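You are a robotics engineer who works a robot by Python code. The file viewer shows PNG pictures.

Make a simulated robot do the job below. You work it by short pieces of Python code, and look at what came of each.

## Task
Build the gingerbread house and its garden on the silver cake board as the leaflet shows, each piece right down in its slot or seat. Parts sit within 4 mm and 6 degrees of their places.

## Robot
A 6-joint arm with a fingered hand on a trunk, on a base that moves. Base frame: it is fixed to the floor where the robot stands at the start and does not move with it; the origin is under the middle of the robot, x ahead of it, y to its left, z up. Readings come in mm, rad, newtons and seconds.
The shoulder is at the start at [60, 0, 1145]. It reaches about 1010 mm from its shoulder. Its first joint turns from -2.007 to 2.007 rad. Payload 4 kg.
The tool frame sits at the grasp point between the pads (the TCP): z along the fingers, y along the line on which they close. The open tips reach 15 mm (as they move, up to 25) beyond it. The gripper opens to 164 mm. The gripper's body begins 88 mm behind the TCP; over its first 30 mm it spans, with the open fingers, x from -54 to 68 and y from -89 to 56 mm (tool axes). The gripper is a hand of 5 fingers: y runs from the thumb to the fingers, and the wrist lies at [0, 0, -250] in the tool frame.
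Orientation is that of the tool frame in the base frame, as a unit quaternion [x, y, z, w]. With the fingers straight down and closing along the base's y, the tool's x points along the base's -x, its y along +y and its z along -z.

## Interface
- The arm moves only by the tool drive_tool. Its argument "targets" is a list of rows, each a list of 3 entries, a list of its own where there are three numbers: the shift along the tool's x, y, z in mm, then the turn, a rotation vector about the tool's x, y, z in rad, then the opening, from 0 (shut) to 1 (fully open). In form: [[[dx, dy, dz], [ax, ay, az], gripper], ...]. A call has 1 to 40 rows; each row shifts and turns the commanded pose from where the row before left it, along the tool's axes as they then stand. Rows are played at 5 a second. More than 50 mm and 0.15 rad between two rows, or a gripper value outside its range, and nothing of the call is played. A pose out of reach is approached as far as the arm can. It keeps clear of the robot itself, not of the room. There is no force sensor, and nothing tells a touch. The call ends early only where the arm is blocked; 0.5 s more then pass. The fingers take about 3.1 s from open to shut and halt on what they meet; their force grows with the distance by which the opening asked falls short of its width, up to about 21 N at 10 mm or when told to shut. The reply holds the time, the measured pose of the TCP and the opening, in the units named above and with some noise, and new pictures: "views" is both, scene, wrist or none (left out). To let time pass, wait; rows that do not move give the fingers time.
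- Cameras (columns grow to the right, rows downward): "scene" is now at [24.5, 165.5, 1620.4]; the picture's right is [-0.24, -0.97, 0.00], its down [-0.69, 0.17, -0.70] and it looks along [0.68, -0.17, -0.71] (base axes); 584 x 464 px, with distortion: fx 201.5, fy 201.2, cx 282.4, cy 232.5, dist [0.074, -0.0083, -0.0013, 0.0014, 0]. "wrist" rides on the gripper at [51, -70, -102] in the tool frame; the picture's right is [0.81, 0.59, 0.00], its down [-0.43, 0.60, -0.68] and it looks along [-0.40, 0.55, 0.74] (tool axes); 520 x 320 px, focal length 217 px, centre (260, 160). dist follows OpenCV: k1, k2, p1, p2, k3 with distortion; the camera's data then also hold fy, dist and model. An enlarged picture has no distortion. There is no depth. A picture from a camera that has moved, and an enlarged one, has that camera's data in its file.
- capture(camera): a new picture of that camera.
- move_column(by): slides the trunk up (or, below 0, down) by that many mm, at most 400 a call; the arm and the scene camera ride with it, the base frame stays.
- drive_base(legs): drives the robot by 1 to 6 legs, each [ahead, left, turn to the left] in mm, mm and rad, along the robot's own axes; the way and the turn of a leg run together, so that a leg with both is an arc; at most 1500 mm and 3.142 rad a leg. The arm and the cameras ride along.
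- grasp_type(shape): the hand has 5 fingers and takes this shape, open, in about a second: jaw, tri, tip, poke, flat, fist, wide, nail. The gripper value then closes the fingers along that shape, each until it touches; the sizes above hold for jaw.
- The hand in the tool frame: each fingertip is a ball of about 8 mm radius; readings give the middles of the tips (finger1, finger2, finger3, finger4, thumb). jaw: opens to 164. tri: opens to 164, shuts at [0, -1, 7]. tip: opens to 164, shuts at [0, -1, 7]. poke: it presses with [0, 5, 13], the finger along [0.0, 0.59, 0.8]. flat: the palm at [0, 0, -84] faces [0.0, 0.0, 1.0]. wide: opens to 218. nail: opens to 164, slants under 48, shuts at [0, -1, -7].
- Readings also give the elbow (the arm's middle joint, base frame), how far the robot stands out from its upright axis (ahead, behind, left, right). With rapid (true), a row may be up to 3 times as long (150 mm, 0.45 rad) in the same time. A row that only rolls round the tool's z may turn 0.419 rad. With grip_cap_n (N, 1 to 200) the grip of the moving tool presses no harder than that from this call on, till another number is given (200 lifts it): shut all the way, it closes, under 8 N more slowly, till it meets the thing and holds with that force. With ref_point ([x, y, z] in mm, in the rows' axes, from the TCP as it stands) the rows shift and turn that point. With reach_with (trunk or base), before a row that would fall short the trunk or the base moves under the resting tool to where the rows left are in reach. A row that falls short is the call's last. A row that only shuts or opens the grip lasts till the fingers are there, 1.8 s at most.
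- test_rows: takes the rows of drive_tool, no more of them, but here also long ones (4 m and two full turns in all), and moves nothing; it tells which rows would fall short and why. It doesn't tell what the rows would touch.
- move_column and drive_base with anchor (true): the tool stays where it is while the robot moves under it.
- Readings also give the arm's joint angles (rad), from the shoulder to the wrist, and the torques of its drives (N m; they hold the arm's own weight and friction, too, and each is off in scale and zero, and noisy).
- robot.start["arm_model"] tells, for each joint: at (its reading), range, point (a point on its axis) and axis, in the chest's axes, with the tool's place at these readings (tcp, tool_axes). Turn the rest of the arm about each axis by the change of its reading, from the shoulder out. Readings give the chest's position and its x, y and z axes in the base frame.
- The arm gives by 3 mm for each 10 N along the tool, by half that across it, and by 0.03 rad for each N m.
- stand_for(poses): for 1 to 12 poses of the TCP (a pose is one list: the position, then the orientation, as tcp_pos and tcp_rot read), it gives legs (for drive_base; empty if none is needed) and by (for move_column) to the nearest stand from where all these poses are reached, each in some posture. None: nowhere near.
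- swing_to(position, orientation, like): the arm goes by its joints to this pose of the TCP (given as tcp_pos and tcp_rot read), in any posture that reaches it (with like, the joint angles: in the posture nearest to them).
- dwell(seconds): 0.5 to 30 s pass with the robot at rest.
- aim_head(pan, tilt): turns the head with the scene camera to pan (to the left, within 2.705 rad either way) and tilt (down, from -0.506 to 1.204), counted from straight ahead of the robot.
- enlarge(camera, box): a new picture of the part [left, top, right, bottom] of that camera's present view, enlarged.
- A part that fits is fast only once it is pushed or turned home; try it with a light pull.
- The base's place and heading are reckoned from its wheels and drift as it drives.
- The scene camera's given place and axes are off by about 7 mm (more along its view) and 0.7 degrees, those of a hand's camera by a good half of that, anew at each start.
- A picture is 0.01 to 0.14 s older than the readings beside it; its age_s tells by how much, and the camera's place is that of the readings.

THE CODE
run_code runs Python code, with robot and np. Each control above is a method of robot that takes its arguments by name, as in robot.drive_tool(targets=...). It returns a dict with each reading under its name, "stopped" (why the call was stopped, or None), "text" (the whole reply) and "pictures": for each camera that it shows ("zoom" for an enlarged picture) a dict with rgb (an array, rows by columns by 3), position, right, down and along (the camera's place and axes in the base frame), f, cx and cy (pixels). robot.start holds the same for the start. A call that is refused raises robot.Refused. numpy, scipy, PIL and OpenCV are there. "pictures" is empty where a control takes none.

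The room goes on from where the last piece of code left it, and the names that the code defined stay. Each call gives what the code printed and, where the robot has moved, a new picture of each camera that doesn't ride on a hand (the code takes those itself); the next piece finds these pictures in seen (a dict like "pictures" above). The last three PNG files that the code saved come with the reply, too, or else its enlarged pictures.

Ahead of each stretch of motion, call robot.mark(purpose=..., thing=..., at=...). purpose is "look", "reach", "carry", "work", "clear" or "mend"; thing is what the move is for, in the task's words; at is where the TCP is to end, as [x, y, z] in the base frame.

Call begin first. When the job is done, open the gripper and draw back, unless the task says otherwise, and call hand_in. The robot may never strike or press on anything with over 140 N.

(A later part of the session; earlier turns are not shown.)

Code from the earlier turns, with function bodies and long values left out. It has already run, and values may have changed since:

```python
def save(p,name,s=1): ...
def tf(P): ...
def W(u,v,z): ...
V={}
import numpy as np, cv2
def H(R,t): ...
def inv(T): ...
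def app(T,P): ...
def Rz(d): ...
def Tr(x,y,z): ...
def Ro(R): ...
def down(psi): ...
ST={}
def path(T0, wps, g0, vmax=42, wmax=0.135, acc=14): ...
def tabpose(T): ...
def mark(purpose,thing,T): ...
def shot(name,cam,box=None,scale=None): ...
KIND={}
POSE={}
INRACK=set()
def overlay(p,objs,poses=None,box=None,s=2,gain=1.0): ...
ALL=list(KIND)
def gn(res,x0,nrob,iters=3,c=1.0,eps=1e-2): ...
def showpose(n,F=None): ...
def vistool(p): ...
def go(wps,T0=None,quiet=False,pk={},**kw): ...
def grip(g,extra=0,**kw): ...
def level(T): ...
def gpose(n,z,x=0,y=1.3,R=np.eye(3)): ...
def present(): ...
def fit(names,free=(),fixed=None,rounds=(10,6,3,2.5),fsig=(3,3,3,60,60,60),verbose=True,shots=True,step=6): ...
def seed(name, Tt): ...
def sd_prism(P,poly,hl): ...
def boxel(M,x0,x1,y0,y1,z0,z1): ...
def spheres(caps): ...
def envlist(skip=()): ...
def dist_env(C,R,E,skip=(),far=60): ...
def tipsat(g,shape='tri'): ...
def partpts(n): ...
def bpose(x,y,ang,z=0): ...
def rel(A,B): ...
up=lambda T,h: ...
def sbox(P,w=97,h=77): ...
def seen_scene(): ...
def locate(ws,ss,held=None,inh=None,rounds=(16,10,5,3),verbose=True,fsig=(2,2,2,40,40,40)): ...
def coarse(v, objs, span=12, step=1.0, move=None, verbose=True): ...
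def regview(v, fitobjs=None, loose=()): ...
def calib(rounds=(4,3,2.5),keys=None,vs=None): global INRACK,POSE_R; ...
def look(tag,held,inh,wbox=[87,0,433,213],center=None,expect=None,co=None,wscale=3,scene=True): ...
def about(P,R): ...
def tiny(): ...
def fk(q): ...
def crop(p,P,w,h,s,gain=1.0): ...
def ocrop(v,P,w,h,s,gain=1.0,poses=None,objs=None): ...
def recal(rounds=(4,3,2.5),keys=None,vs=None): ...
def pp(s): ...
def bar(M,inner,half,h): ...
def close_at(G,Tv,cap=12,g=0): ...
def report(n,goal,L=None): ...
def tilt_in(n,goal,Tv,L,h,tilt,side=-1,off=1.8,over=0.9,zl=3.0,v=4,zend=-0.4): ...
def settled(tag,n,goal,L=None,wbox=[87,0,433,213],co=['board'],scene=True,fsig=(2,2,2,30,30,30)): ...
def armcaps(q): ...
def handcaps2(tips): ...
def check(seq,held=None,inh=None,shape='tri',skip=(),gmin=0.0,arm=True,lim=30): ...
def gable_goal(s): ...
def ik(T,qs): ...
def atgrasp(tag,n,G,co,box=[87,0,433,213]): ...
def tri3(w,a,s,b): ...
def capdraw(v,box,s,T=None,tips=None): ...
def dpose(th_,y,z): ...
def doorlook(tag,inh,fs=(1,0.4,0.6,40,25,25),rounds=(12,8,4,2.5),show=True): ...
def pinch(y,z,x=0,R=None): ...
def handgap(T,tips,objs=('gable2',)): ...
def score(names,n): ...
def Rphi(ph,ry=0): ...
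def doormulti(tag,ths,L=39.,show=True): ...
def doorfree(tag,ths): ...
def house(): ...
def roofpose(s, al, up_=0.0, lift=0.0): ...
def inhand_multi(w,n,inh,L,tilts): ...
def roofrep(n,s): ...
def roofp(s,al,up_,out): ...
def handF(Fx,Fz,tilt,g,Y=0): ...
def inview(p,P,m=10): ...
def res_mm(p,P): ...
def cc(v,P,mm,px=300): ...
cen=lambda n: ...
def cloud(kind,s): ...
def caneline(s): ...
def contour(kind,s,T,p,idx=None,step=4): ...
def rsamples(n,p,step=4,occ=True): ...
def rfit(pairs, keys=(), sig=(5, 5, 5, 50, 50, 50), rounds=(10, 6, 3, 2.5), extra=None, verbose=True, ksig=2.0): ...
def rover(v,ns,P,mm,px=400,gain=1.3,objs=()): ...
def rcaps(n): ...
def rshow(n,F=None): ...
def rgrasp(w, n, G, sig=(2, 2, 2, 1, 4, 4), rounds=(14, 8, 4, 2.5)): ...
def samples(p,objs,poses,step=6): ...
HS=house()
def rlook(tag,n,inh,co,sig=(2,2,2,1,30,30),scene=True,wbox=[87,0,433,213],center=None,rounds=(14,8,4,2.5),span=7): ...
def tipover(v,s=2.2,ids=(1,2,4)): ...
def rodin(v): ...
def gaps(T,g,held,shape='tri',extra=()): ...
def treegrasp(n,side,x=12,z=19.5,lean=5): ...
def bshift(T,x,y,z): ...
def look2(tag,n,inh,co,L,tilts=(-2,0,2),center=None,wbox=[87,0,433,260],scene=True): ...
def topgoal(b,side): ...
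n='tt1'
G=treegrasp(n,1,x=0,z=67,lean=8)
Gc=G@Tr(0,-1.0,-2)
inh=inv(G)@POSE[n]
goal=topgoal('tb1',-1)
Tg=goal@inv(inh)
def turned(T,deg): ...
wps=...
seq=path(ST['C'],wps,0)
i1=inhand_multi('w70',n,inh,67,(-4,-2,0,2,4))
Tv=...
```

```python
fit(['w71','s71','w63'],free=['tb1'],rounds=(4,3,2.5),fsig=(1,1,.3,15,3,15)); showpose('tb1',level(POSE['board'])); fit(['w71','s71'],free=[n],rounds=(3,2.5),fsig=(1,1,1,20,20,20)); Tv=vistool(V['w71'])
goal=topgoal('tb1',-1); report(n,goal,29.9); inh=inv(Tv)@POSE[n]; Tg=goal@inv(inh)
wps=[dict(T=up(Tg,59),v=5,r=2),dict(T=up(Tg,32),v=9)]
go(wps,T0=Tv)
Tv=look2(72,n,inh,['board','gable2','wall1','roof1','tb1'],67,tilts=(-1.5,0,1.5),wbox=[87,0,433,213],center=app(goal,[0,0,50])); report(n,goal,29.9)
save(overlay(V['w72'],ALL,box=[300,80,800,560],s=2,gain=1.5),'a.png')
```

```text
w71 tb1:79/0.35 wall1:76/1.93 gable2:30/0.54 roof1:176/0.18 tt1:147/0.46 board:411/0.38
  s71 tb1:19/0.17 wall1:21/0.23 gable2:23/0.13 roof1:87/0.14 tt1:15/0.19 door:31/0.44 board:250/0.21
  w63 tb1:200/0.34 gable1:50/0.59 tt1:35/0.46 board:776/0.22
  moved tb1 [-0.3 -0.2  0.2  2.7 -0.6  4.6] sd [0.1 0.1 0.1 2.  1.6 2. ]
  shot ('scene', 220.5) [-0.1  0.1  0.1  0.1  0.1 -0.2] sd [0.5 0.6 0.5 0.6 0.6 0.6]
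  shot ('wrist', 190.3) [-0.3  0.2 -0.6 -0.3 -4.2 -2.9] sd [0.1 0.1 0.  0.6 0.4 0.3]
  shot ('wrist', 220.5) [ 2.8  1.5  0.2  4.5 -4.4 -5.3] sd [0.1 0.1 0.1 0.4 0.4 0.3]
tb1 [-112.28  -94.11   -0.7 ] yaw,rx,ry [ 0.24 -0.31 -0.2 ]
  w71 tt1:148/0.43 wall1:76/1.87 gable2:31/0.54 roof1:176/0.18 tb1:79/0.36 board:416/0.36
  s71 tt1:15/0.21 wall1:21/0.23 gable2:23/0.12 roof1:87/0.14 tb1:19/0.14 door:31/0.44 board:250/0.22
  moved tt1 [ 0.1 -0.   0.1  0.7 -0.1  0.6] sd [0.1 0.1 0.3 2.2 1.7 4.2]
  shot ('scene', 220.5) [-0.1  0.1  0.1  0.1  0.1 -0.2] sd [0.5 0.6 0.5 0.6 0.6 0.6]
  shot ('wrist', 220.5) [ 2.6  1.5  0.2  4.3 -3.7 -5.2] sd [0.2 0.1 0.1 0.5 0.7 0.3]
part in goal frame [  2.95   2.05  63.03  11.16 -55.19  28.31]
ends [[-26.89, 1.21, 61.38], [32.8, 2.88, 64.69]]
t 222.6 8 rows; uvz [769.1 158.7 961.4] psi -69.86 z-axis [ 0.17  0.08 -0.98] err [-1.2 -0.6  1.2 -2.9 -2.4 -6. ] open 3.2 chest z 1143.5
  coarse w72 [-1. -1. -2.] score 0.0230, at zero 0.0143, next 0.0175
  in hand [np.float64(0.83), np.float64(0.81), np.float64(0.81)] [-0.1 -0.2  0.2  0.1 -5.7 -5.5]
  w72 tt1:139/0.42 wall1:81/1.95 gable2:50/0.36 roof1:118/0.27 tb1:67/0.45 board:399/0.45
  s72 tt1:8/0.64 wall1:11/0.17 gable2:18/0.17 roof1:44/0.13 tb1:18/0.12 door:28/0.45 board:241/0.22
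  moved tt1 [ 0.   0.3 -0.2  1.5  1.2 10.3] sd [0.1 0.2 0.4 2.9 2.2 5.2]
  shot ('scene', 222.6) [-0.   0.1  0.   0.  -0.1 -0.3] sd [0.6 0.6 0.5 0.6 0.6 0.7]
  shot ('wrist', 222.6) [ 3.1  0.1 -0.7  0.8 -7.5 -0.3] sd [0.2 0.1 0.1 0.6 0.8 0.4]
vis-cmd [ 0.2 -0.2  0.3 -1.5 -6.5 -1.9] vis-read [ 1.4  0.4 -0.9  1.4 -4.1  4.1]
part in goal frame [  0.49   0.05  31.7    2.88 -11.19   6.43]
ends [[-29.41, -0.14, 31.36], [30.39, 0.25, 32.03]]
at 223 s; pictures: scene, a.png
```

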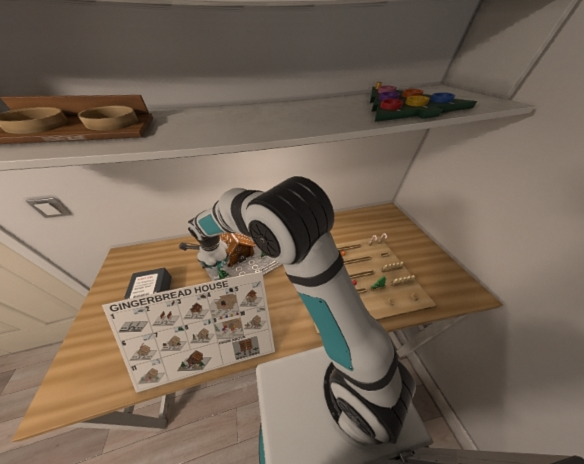

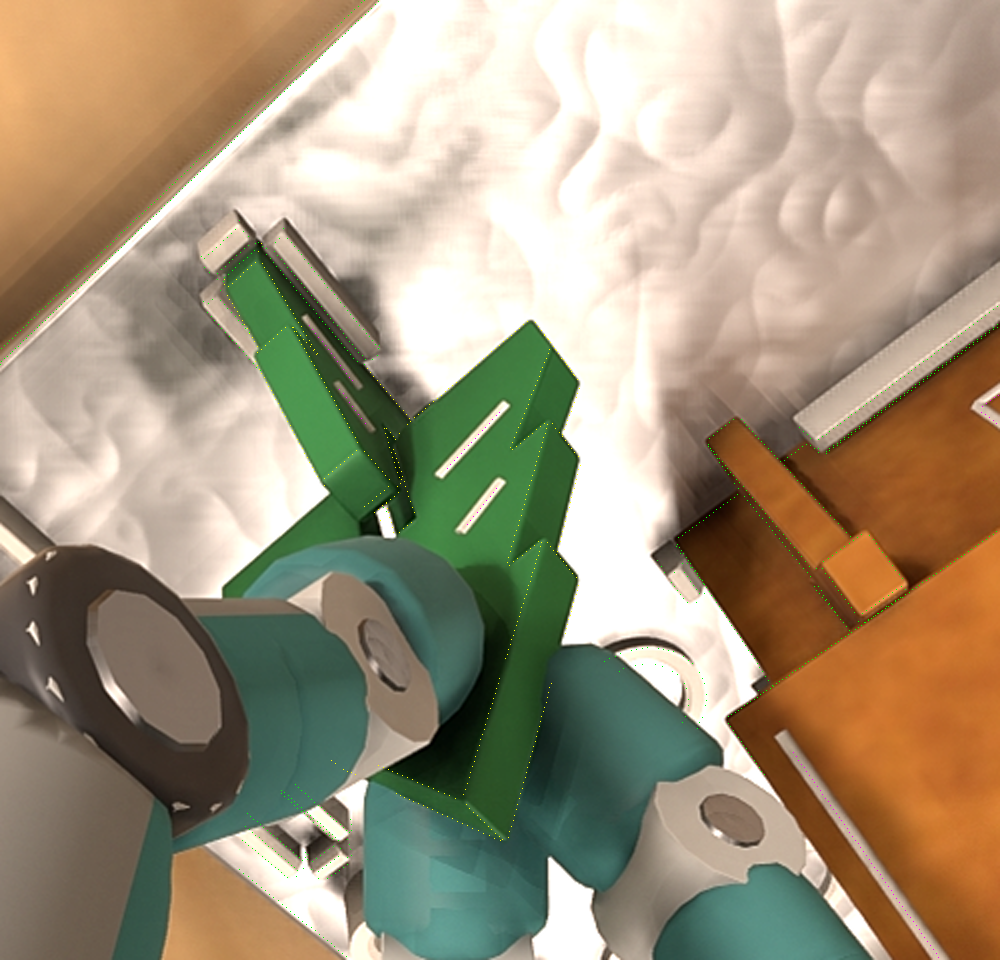

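```python
def feed(n,goal,Tv,tag,co,L,zmid=20):
    inh=inv(Tv)@POSE[n]; Tg=goal@inv(inh); h=rel(goal,POSE[n])[2]
    go([dict(T=up(Tg,h-2.5),v=3,r=1),dict(T=up(Tg,zmid),v=3.5)],T0=Tv)
    Tv=look2(tag,n,inh,co,L,tilts=(-1.5,0,1.5),wbox=[87,0,433,213],center=app(goal,[0,0,50])); report(n,goal,29.9)
    d=rel(goal,POSE[n])
    if abs(d[2]-zmid)>2.0: print('did not follow'); return Tv
    inh=inv(Tv)@POSE[n]; Tg=goal@inv(inh)
    go([dict(T=up(Tg,zmid-5),v=5,r=2),dict(T=up(Tg,4),v=7,r=2),dict(T=up(Tg,-0.3),v=3)],T0=Tv)
    Tv=look2(tag+1,n,inh,co,L,tilts=(-1.5,0,1.5),wbox=[87,0,433,213],center=app(goal,[0,0,50])); report(n,goal,29.9); return Tv
Tv=feed(n,goal,Tv,73,['board','gable2','wall1','roof1','tb1'],67)
w=[k for k in V if k[0]=='w'][-1]; print(w,handgap(Tv,ST['tips'],('roof1','gable2')),handgap(Tv,ST['tips'],('tb1',)))
save(overlay(V[w],ALL,box=[300,80,800,560],s=2,gain=1.5),'a.png')
```

```text
t 224.1 5 rows; uvz [769.9 157.  950.1] psi -70.42 z-axis [ 0.18  0.08 -0.98] err [-0.9  1.3  0.5 -2.6  8.1 -0.7] open 3.2 chest z 1143.5
  coarse w73 [ 0.  0. -1.] score 0.0246, at zero 0.0218, next 0.0176
  in hand [np.float64(0.79), np.float64(0.79), np.float64(0.79)] [-0.   0.   0.1 -2.  -1.8  7.3]
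  w73 tt1:138/0.38 wall1:76/2.09 gable2:53/0.33 roof1:77/0.39 tb1:62/0.45 board:409/0.45
  s73 tt1:8/0.27 gable2:11/0.10 roof1:32/0.14 tb1:14/0.18 door:26/0.38 board:226/0.22
  moved tt1 [ 0.   0.2 -0.3 -0.2  1.1  6.1] sd [0.1 0.2 0.4 2.7 2.2 4.9]
  shot ('scene', 224.1) [-0.1  0.1  0.1  0.1 -0.1 -0.5] sd [0.6 0.6 0.5 0.6 0.6 0.7]
  shot ('wrist', 224.1) [ 1.6  0.7 -1.   0.6 -7.4 -1.2] sd [0.2 0.1 0.1 0.7 0.8 0.4]
vis-cmd [ 0.6  0.3  0.4 -0.6  0.8  2.4] vis-read [ 1.5 -1.1 -0.1  2.  -7.3  3. ]
part in goal frame [-0.61  0.39 19.44 -1.98  0.07 10.9 ]
ends [[-30.51, 0.06, 19.45], [29.29, 0.71, 19.44]]
t 225.4 4 rows; uvz [770.5 158.7 931.1] psi -70.90 z-axis [ 0.18  0.08 -0.98] err [ 0.4  0.2 -0.3  0.5  2.9 -5.2] open 3.5 chest z 1143.5
  coarse w74 [-1.  0. -1.] score 0.0234, at zero 0.0190, next 0.0177
  in hand [np.float64(0.79), np.float64(0.79), np.float64(0.79)] [ 0.1 -0.  -0.  -0.6  2.3 -8.2]
  w74 tt1:137/0.35 wall1:61/1.36 gable2:74/0.27 roof1:95/0.35 tb1:46/1.20 board:469/0.35
  s74 roof1:23/0.09 tb1:11/0.21 door:17/0.30 board:188/0.23
  moved tt1 [-0.   0.2 -0.3 -0.6  1.3  3.6] sd [0.1 0.2 0.4 2.8 2.2 5.4]
  shot ('scene', 225.4) [ 0.   0.  -0.   0.  -0.  -0.4] sd [0.6 0.6 0.6 0.6 0.6 0.8]
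  shot ('wrist', 225.4) [ 0.7  0.2 -1.6 -1.9  0.7  2.4] sd [0.2 0.1 0.1 0.7 0.8 0.4]
vis-cmd [ 0.1 -1.  -0.5 -5.9  4.  -4.3] vis-read [-0.3 -1.2 -0.2 -6.4  1.1  0.9]
part in goal frame [-0.41 -0.45 -0.11  5.27  7.34 -1.71]
ends [[-30.31, -0.4, 0.11], [29.49, -0.51, -0.33]]
w74 ('f2mid', np.float64(13.2)) ('f3tip', np.float64(2.8))
at 225 s; pictures: scene, a.png
```

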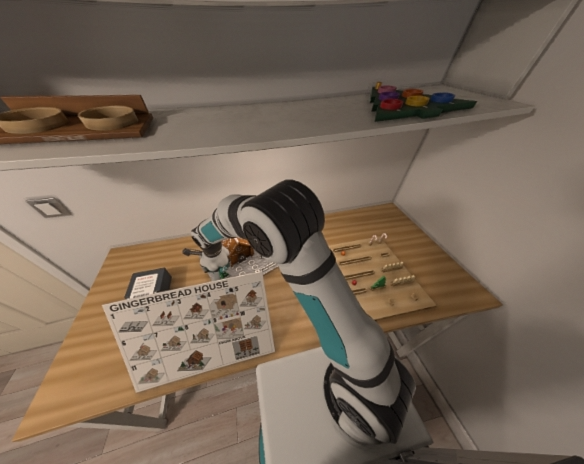

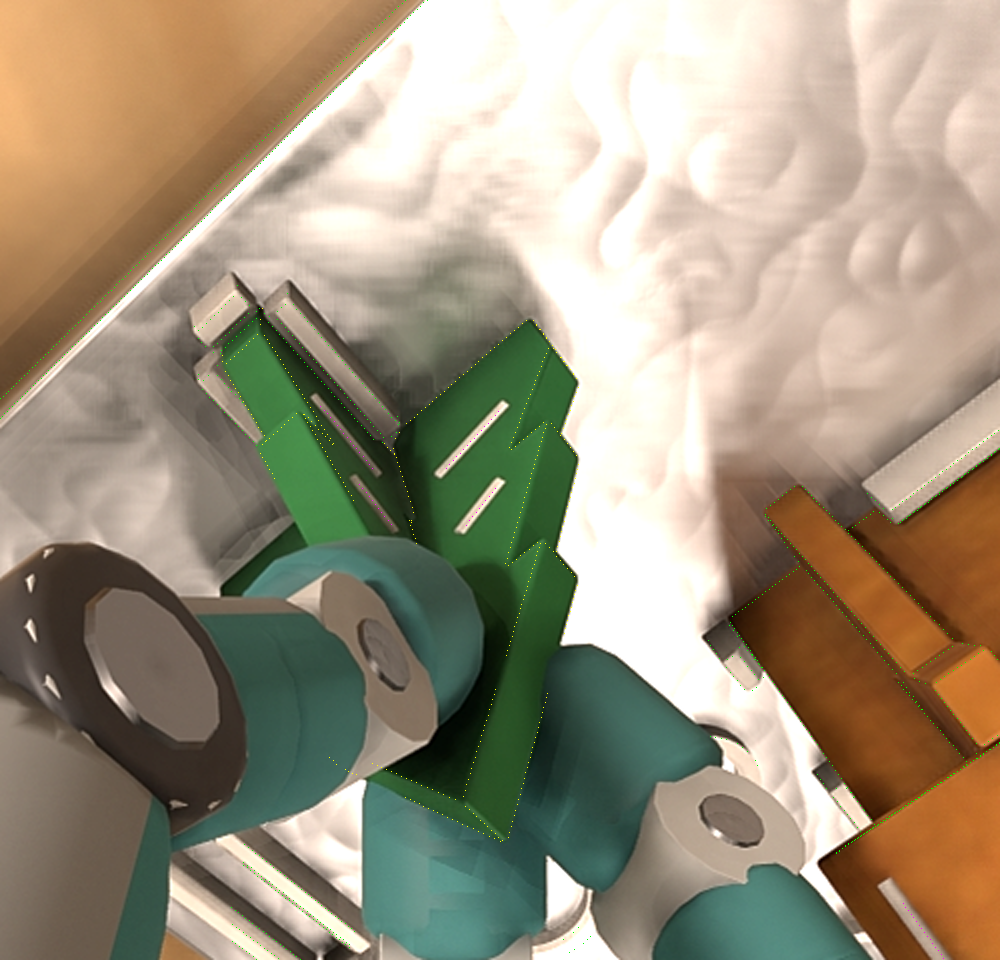

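```python
mark('clear','tree top',ST['C']); grip(0.12)
Tv=settled(75,n,goal,29.9,wbox=[87,0,433,213],co=['board','gable2','roof1'],fsig=(2,2,2,30,30,30))
save(overlay(V['w75'],ALL,box=[300,80,800,560],s=1.8,gain=1.5),'a.png')
n='tt2'; G=treegrasp(n,-1,x=0,z=67,lean=8); Gc=G@Tr(0,-1.5,-3)
wps=[dict(T=bshift(Tv,0,-2,32),r=10,g=0.18,v=18),dict(T=turned(bshift(Tv,0,-25,52),25),r=25),dict(T=H(down(0),bshift(Tv,85,-62,65)[:3,3]),r=50,g=0.22),dict(T=H(down(0),bshift(Tv,300,-75,70)[:3,3]),r=80),dict(T=H(Gc[:3,:3],W(588,-462,990)),r=55),dict(T=up(Gc,35),r=15),dict(T=Gc,v=14)]
seq=path(Tv,wps,ST['g']); check(seq,lim=40)
```

```text
t 226.9 open 19.8 tips [[10.0, 14.6, 7.3], [-10.0, 14.3, 6.9], [-0.1, -18.3, 5.8]] 
  coarse w75 [-1.  0. -1.] score 0.0238, at zero 0.0187, next 0.0199
  w75 tt1:151/0.22 wall1:119/1.68 gable1:27/0.40 gable2:75/0.30 roof1:133/0.37 tb1:31/1.02 board:512/0.28
  s75 tt1:6/0.86 roof1:24/0.15 tb1:6/0.26 door:18/0.27 board:186/0.24
  moved tt1 [-0.1  2.1 -0.4 33.4  0.6  2.7] sd [0.1 0.2 0.4 2.5 2.  4.8]
  shot ('scene', 226.9) [-0.   0.1  0.  -0.  -0.1 -0.3] sd [0.6 0.6 0.6 0.6 0.6 0.8]
  shot ('wrist', 226.9) [ 0.4  0.4 -1.4 -1.1  1.8  1.4] sd [0.1 0.1 0.1 0.5 0.6 0.3]
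part in goal frame [-0.47  1.6  -0.54 38.64  7.95  0.82]
ends [[-30.37, 1.57, -0.3], [29.43, 1.63, -0.78]]
vis-cmd [-0.2 -1.  -0.6 -5.1  4.5 -5.8]
hand 31 rows: thtip/tt1 5@0, f2tip/tt1 20@3, f2mid/roof1 36@11, f2mid/roof2 33@12, thtip/tt2 22@27, f2tip/tt2 9@30
arm 31 rows: 
joint 31 rows:
at 227 s; pictures: scene, a.png
```

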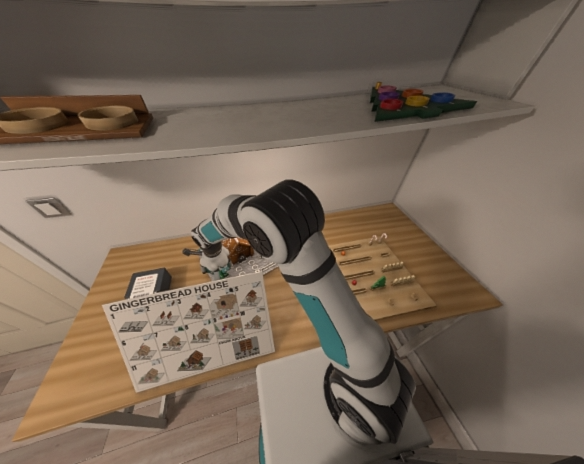

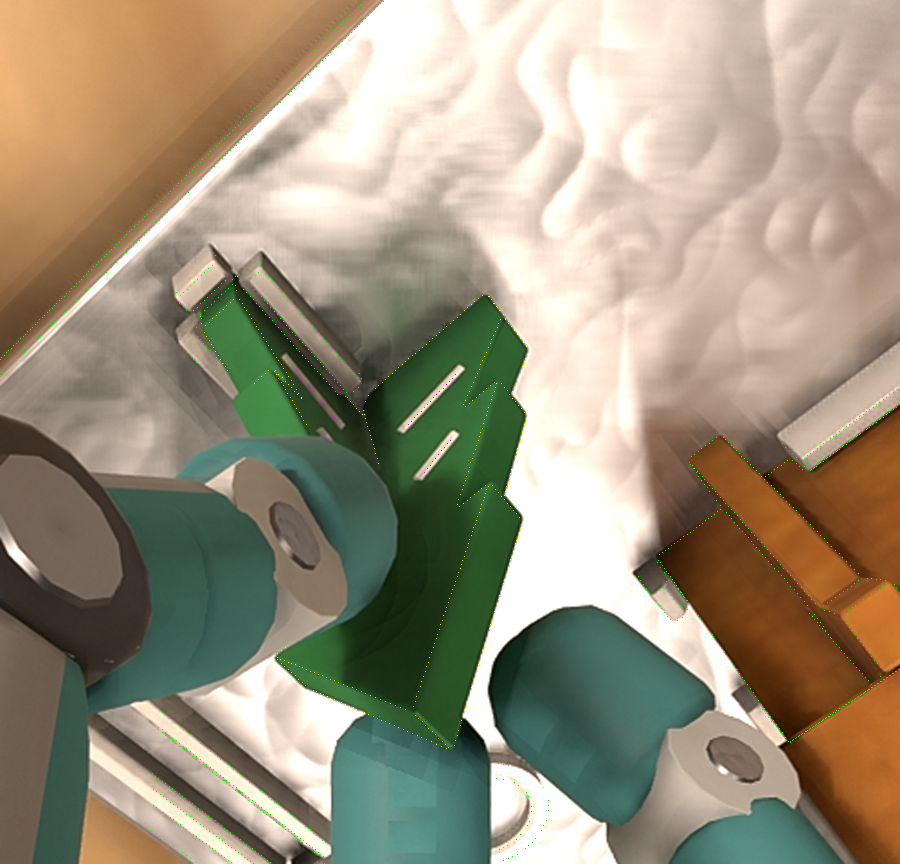

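```python
mark('reach','tree top',G); go(wps,T0=Tv)
Tv=atgrasp(76,n,G,[n],box=[87,0,433,213])
save(overlay(V['w76'],ALL,s=1,gain=1.3),'a.png')
shot('s76','scene',sbox(app(HS,[0,-70,50])),6); fit(['s76']); save(overlay(V['s76'],ALL,s=1.8,gain=1.1),'b.png')
```

```text
t 234.1 31 rows; uvz [ 582.  -468.8  920.9] psi -0.32 z-axis [ 0.   -0.13 -0.99] err [-0.4 -0.8  5.4 -4.3  5.3  6.2] open 35.0 chest z 1144.5
  coarse w76 [ 0. -1.  1.] score 0.0241, at zero 0.0112, next 0.0216
  w76 tt2:164/0.58 fence1:65/0.29 fence2:10/0.12
  shot ('wrist', 234.1) [ 1.1 -1.3 -0.7 -2.5  0.1  1.2] sd [0.1 0.2 0.2 1.  0.8 0.9]
grasp offset [ 0.1 -2.6  2.1 -6.   5.6  4.7]
  s76 wall1:18/0.15 wall2:22/0.19 gable1:12/0.29 gable2:47/0.15 roof1:243/0.10 roof2:170/0.20 tb1:40/0.20 tt1:12/0.67 tb2:46/0.34 door:31/0.52 board:490/0.16
  shot ('scene', 234.1) [-0.1 -0.  -0.2  0.1  0.1 -0. ] sd [0.4 0.5 0.3 0.5 0.5 0.4]
at 234 s; pictures: scene, a.png, b.png
```

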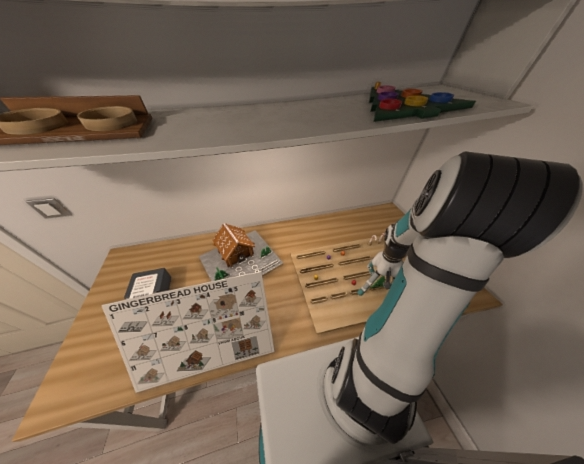

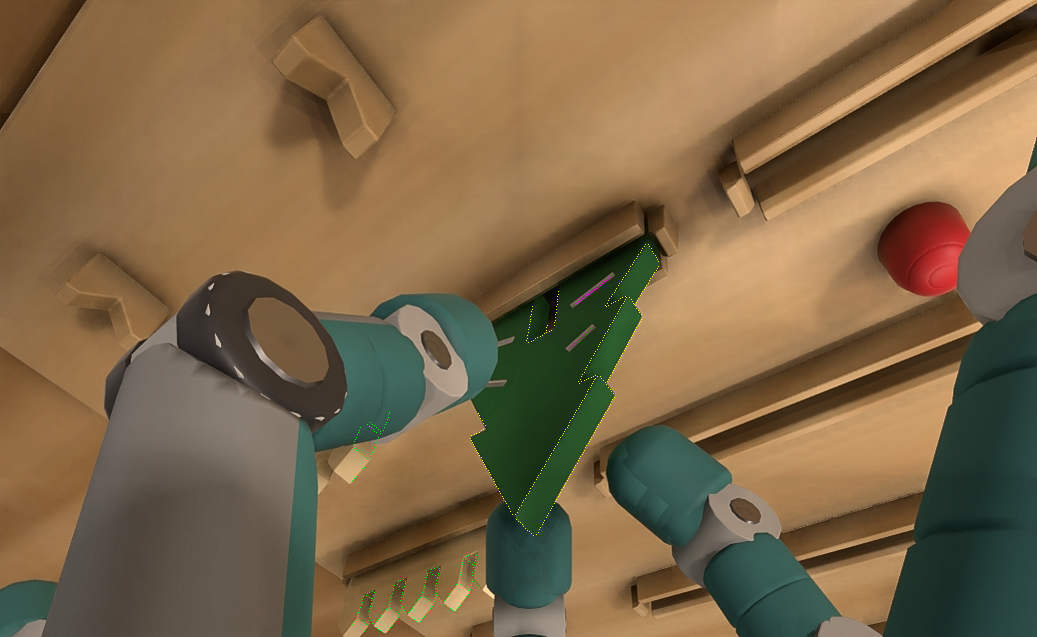

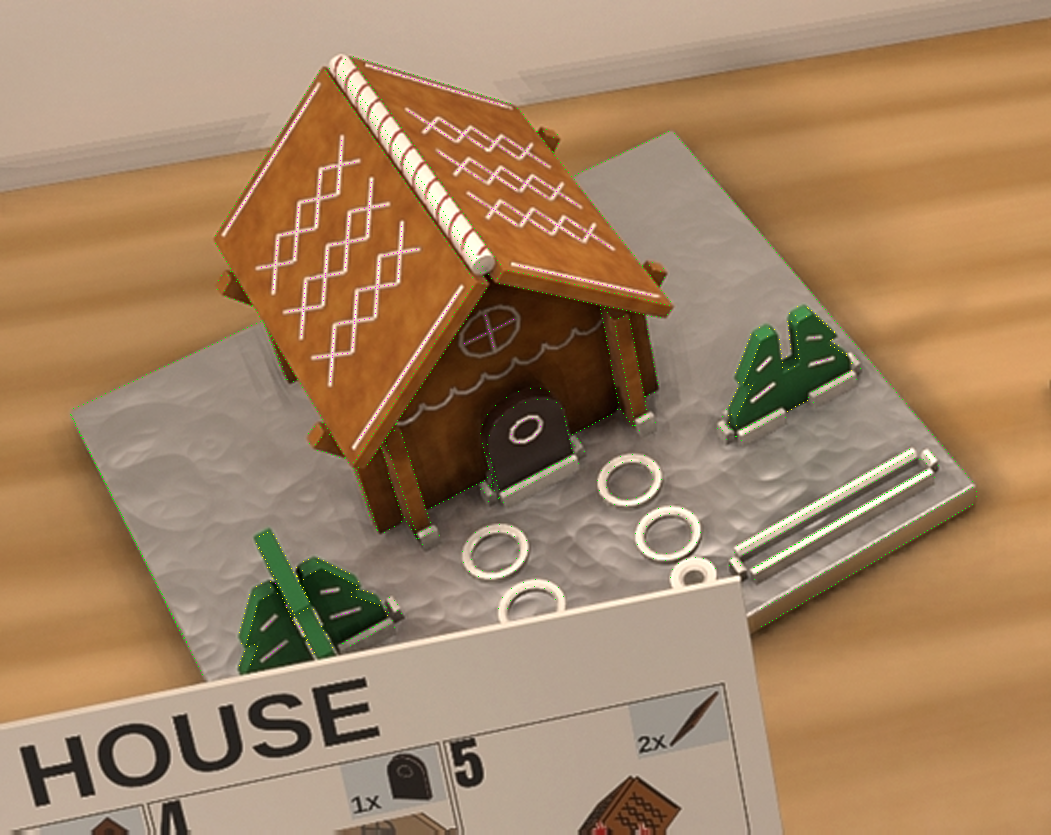

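```python
G=G@Tr(0,0.6,0); close_at(G,Tv,cap=10)
if tf(POSE[n][:3,0])[1]>0: POSE[n]=POSE[n]@Ro(Rz(180))
inh=inv(G)@POSE[n]; INRACK.discard(n)
goal=topgoal('tb2',1); Tg=goal@inv(inh); print(tabpose(Tg))
wps=[dict(T=up(G,16),r=6,v=8),dict(T=Tr(*W(10,10,62))@G,r=35,v=28),dict(T=turned(bshift(Tg,45,-25,72),-18),r=50),dict(T=up(Tg,63),v=22)]
seq=path(ST['C'],wps,0); check(seq,held=n,inh=inh,lim=45)
shot('w77','wrist',[87,0,433,213],3); seed('w77',G)
i1=inhand_multi('w77',n,inh,67,(-4,-2,0,2,4)); POSE[n]=vistool(V['w77'])@i1
print('pinch point in tool',app(i1,[0,0,67]).round(1))
save(overlay(V['w77'],ALL,box=[300,150,800,600],s=1.6,gain=1.5),'a.png')
```

```text
t 236.0 open 4.7 tips [[6.9, 7.4, 6.6], [-5.9, 7.5, 7.1], [0.1, -10.9, 6.5]] 
uvz [851.9 -46.9 931.5] psi 111.96 z-axis [ 0.13  0.05 -0.99]
hand 22 rows: f4tip*/fence2 45@0
arm 22 rows: shelf2 51@21
joint 22 rows: 
part 22 rows: rack 7@0, tb2 9@20
  in hand [np.float64(0.81), np.float64(0.8), np.float64(0.58), np.float64(0.56), np.float64(0.38)] [  0.6  -0.6  -0.6  -9.    7.9 -10.1]
pinch point in tool [-0.5 -1.9  7.2]
at 236 s; pictures: scene, a.png
```

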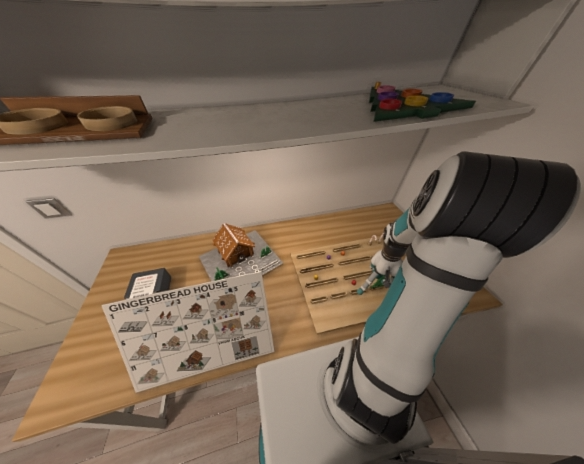

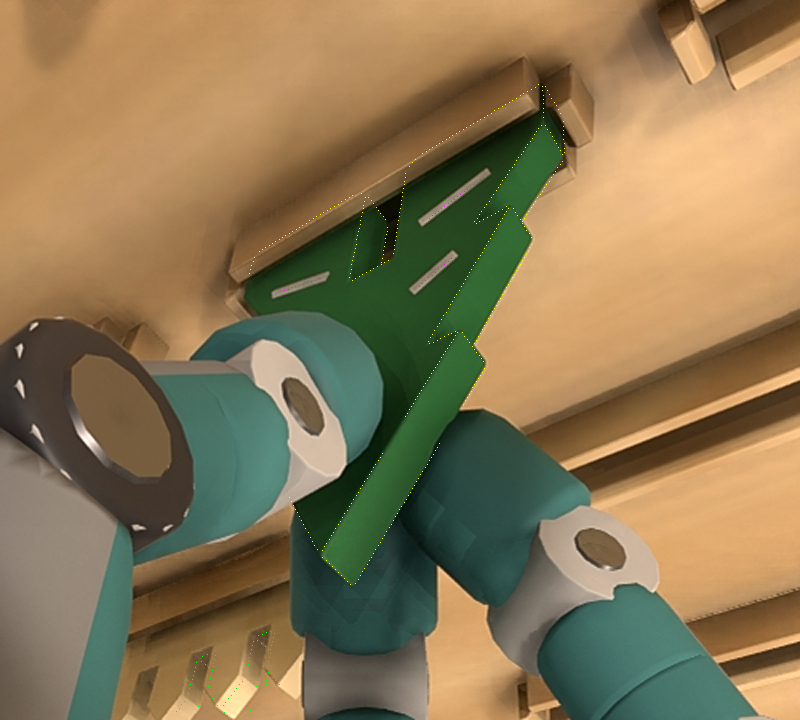

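```python
wps[-1]['T']=up(Tg,64.5)
mark('carry','tree top',Tg); go(wps)
CO=['board','gable2','wall2','roof2','tb2']
Tv=look2(78,n,i1,CO,67,tilts=(-4,-2,0,2,4),wbox=[87,0,433,213],center=app(goal,[0,0,70]))
fit(['w78','s78','s76'],free=['tb2'],fixed=[k for k in KIND if k not in('tb2',n)],rounds=(4,3,2.5),fsig=(.7,.7,.3,10,3,10)); showpose('tb2',level(POSE['board'])); fit(['w78','s78'],free=[n],rounds=(3,2.5),fsig=(1,1,1,20,20,20),verbose=False); Tv=vistool(V['w78'])
goal=topgoal('tb2',1); report(n,goal,29.9)
print('pinch point in tool',app(inv(Tv)@POSE[n],[0,0,67]).round(1))
save(overlay(V['w78'],ALL,s=1.1,gain=1.2),'a.png'); save(overlay(V['s78'],ALL,s=1.6,gain=1.2),'b.png')
```

```text
t 241.5 22 rows; uvz [850.5 -45.8 995.8] psi 112.17 z-axis [ 0.13  0.05 -0.99] err [ 1.   1.5  0.  -0.   3.6 -3.7] open 4.3 chest z 1144.9
  coarse w78 [-1.  0.  0.] score 0.0251, at zero 0.0138, next 0.0204
  in hand [np.float64(0.77), np.float64(0.76), np.float64(0.76), np.float64(0.76), np.float64(0.76)] [  0.1   0.8   0.6 -12.6  -9.5   2.7]
  w78 tt2:181/0.24 roof2:77/0.28 tb1:29/0.90 tt1:20/1.47 tb2:93/0.67 door:8/0.97 board:724/0.38
  s78 tt2:41/0.40 wall1:19/0.11 wall2:25/0.34 gable1:6/0.22 gable2:47/0.21 roof1:221/0.10 roof2:169/0.23 tb1:21/0.20 tt1:10/0.70 tb2:35/0.26 door:32/0.42 board:390/0.19
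  moved tt2 [-0.1 -0.2  0.2  1.8 -1.4  0.1] sd [0.1 0.1 0.2 1.5 1.7 2.3]
  shot ('scene', 241.5) [-0.  -0.1  0.1 -0.2  0.1  0.2] sd [0.5 0.5 0.3 0.5 0.6 0.4]
  shot ('wrist', 241.5) [-1.1  0.9  1.1  2.8  0.6 -0.5] sd [0.1 0.2 0.1 0.8 0.5 0.4]
vis-cmd [ 0.6  2.4 -0.7 -2.2  5.9 -3.2] vis-read [-0.4  0.9 -0.8 -2.1  2.2  0.5]
  w78 tb2:97/0.32 roof2:78/0.19 tb1:29/0.81 tt1:20/1.40 door:8/0.94 board:727/0.33
  s78 tb2:32/0.20 wall1:19/0.13 wall2:25/0.35 gable1:6/0.21 gable2:47/0.21 roof1:221/0.10 roof2:168/0.23 tb1:21/0.21 tt1:10/0.70 door:32/0.43 board:390/0.19
  s76 tb2:35/0.28 wall1:18/0.15 wall2:22/0.22 gable1:12/0.29 gable2:47/0.13 roof1:243/0.10 roof2:169/0.19 tb1:40/0.19 tt1:12/0.68 door:31/0.50 board:481/0.16
  moved tb2 [-0.4 -0.2  0.   1.9 -1.1 -0. ] sd [0.1 0.1 0.2 2.8 2.5 3.6]
  shot ('scene', 234.1) [-0.1 -0.  -0.2  0.1  0.1  0. ] sd [0.4 0.5 0.3 0.5 0.5 0.4]
  shot ('scene', 241.5) [ 0.  -0.1  0.  -0.2  0.   0.2] sd [0.5 0.5 0.3 0.5 0.6 0.4]
  shot ('wrist', 241.5) [-0.8  1.   1.2  3.  -0.1 -0.3] sd [0.1 0.2 0.1 0.9 0.5 0.3]
tb2 [111.83 -94.71  -0.01] yaw,rx,ry [ 0.37 -0.04  0.07]
part in goal frame [ -0.22   0.88  65.43 -18.55   2.42  -4.42]
ends [[-30.12, 1.01, 65.5], [29.68, 0.75, 65.36]]
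pinch point in tool [-0.6 -1.3  6.2]
at 242 s; pictures: scene, a.png, b.png
```

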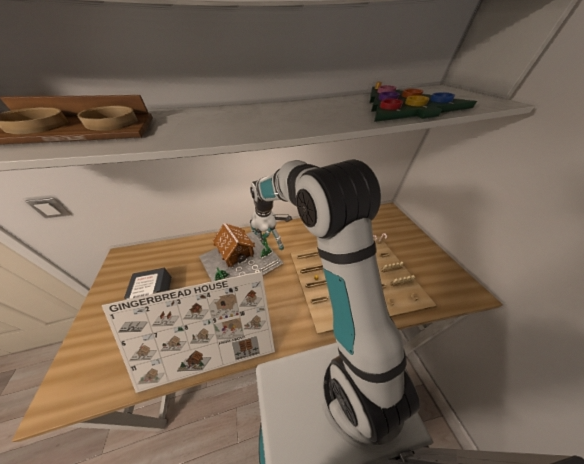

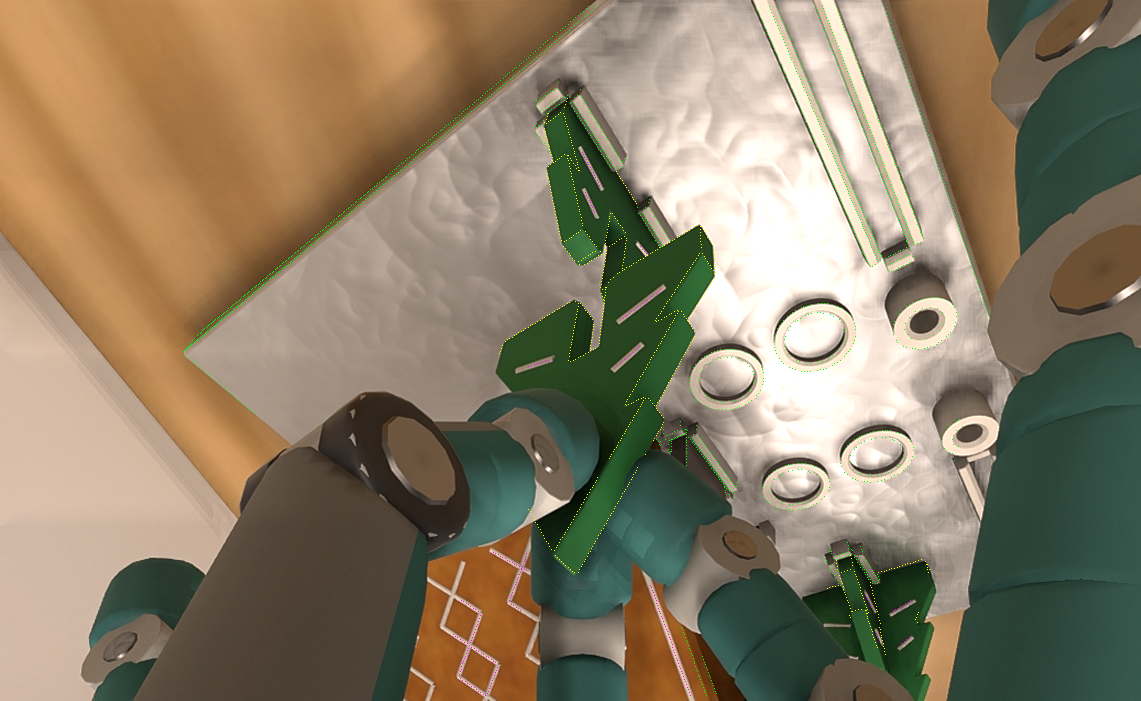

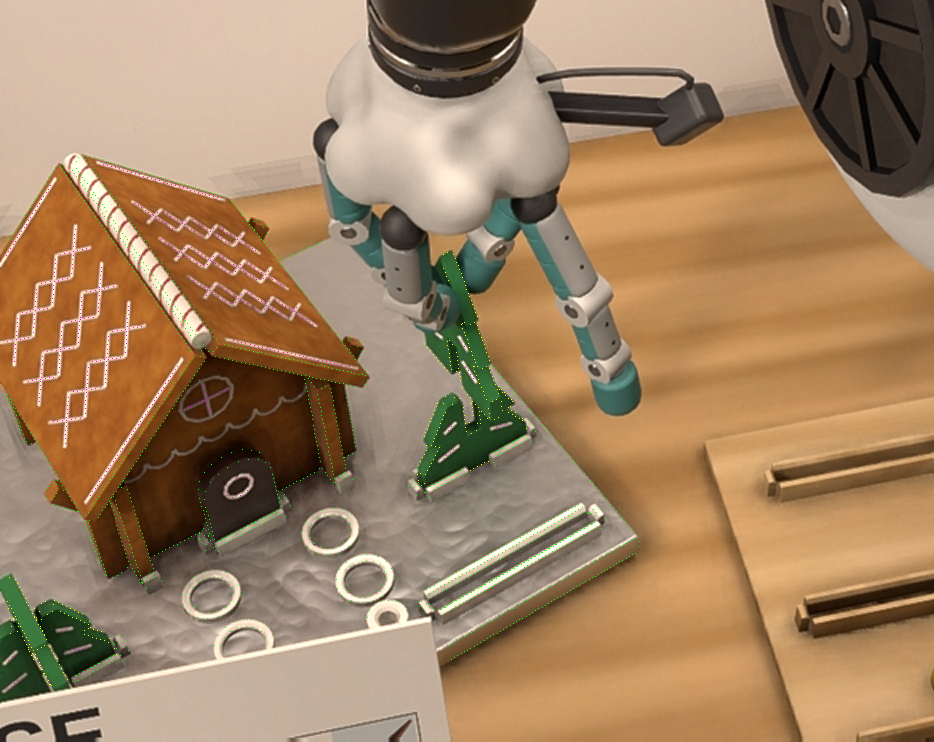

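```python
inh=inv(Tv)@POSE[n]; Tg=goal@inv(inh)
go([dict(T=up(Tg,60),v=6,r=2),dict(T=up(Tg,32),v=9)],T0=Tv)
Tv=look2(79,n,inh,CO,67,tilts=(-1.5,0,1.5),wbox=[87,0,433,213],center=app(goal,[0,0,50])); report(n,goal,29.9)
d=rel(goal,POSE[n])
if np.abs(d[:2]).max()<1.6 and abs(d[2]-32)<2.5: Tv=feed(n,goal,Tv,80,CO,67)
w=[k for k in V if k[0]=='w'][-1]; print(w,handgap(Tv,ST['tips'],('roof2','gable2')),handgap(Tv,ST['tips'],('tb2',)))
save(overlay(V[w],ALL,box=[300,80,800,560],s=2,gain=1.3),'a.png')
```

```text
t 243.0 5 rows; uvz [851.6 -46.8 962.5] psi 112.15 z-axis [ 0.12  0.07 -0.99] err [-0.3 -0.   0.7  0.4  0.4  4.2] open 4.3 chest z 1144.9
  coarse w79 [ 0.  1. -1.] score 0.0238, at zero 0.0222, next 0.0190
  in hand [np.float64(0.72), np.float64(0.72), np.float64(0.72)] [ 0.1  0.1 -0.1 -0.8 -3.1 -2.3]
  w79 tt2:164/0.25 wall2:24/0.45 roof2:65/0.55 tb1:6/0.70 tt1:7/0.76 tb2:87/0.61 board:734/0.35
  s79 tt2:41/0.29 wall1:19/0.19 wall2:24/0.17 gable1:6/0.26 gable2:47/0.17 roof1:214/0.09 roof2:171/0.24 tb1:24/0.17 tt1:10/0.67 tb2:30/0.40 door:32/0.43 board:389/0.18
  moved tt2 [-0.1 -0.   0.2  1.1 -1.6 -0.7] sd [0.1 0.1 0.2 1.5 1.9 2.5]
  shot ('scene', 243.0) [-0.  -0.1  0.2 -0.1 -0.   0.1] sd [0.5 0.5 0.3 0.5 0.6 0.4]
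  shot ('wrist', 243.0) [0.3 1.2 0.2 3.6 1.3 1.1] sd [0.1 0.2 0.1 0.8 0.4 0.4]
vis-cmd [ 0.3 -0.6 -0.2  0.7  2.4  3.5] vis-read [ 0.6 -0.5 -0.9  0.4  2.  -0.7]
part in goal frame [-0.34 -0.71 32.34  0.53 -2.2  -6.23]
ends [[-30.24, -0.52, 32.28], [29.56, -0.9, 32.41]]
t 244.2 4 rows; uvz [852.4 -47.5 950.4] psi 112.62 z-axis [ 0.12  0.07 -0.99] err [-0.7 -1.2  0.6 -2.5 -4.8 -1.2] open 4.3 chest z 1144.9
  coarse w80 [0. 0. 0.] score 0.0235, at zero 0.0235, next 0.0199
  in hand [np.float64(0.79), np.float64(0.78), np.float64(0.78)] [ 0.3  0.4 -0.5 -2.5 11.   3.5]
  w80 tt2:150/0.20 wall2:39/0.39 gable2:9/0.63 roof2:33/0.73 tb2:72/1.50 door:6/0.44 board:750/0.32
  s80 tt2:28/0.25 wall1:19/0.18 wall2:25/0.30 gable1:6/0.26 gable2:47/0.18 roof1:215/0.09 roof2:171/0.24 tb1:25/0.21 tt1:10/0.66 tb2:27/0.34 door:31/0.41 board:391/0.20
  moved tt2 [-0.  -0.2  0.5  2.1 -3.7 -2. ] sd [0.1 0.1 0.2 1.8 2.4 2.8]
  shot ('scene', 244.2) [ 0.  -0.1  0.1 -0.1 -0.   0.3] sd [0.5 0.5 0.3 0.5 0.6 0.4]
  shot ('wrist', 244.2) [-0.   0.4  0.4  2.6  0.5  0.4] sd [0.1 0.2 0.1 0.9 0.5 0.4]
vis-cmd [-1.2 -0.2  1.2 -1.9 -3.1 -1.6] vis-read [-0.5  1.   0.5  0.6  1.7 -0.4]
part in goal frame [ 1.14 -0.02 19.01  1.88  3.93  3.36]
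ends [[-28.76, -0.12, 19.12], [31.04, 0.08, 18.89]]
t 245.7 4 rows; uvz [850.7 -49.  930.4] psi 112.62 z-axis [ 0.12  0.07 -0.99] err [ 1.4 -1.9  0.  -3.   2.2 -2.6] open 4.5 chest z 1144.9
  coarse w81 [-1.  1. -1.] score 0.0233, at zero 0.0207, next 0.0182
  in hand [np.float64(0.8), np.float64(0.8), np.float64(0.8)] [ 0.5  0.7 -0.6 -7.4 -1.4  5.5]
  w81 tt2:163/0.25 wall2:25/0.09 gable2:16/0.34 roof2:18/1.12 tb2:80/0.51 door:19/0.37 board:835/0.40
  s81 tt2:30/0.31 wall1:19/0.16 wall2:25/0.27 gable1:6/0.20 gable2:45/0.18 roof1:217/0.09 roof2:171/0.22 tb1:24/0.22 tt1:10/0.68 tb2:19/0.42 door:31/0.47 board:384/0.20
  moved tt2 [-0.  -0.1  0.3  1.  -1.7 -0.4] sd [0.1 0.1 0.2 1.9 2.3 3.2]
  shot ('scene', 245.7) [ 0.  -0.   0.1 -0.1 -0.1  0.3] sd [0.5 0.5 0.3 0.5 0.6 0.4]
  shot ('wrist', 245.7) [-1.2  0.1 -0.3  1.4  3.6 -1.8] sd [0.1 0.2 0.  0.8 0.4 0.4]
vis-cmd [ 0.2 -0.  -0.5 -3.9  5.  -4.6] vis-read [-1.2  1.8 -0.6 -0.9  2.8 -2. ]
part in goal frame [-0.1   0.27 -0.19 -2.77  1.69 10.32]
ends [[-30.0, -0.04, -0.14], [29.8, 0.58, -0.24]]
w81 ('f3mid', np.float64(11.2)) ('f2tip', np.float64(1.9))
at 246 s; pictures: scene, a.png
```

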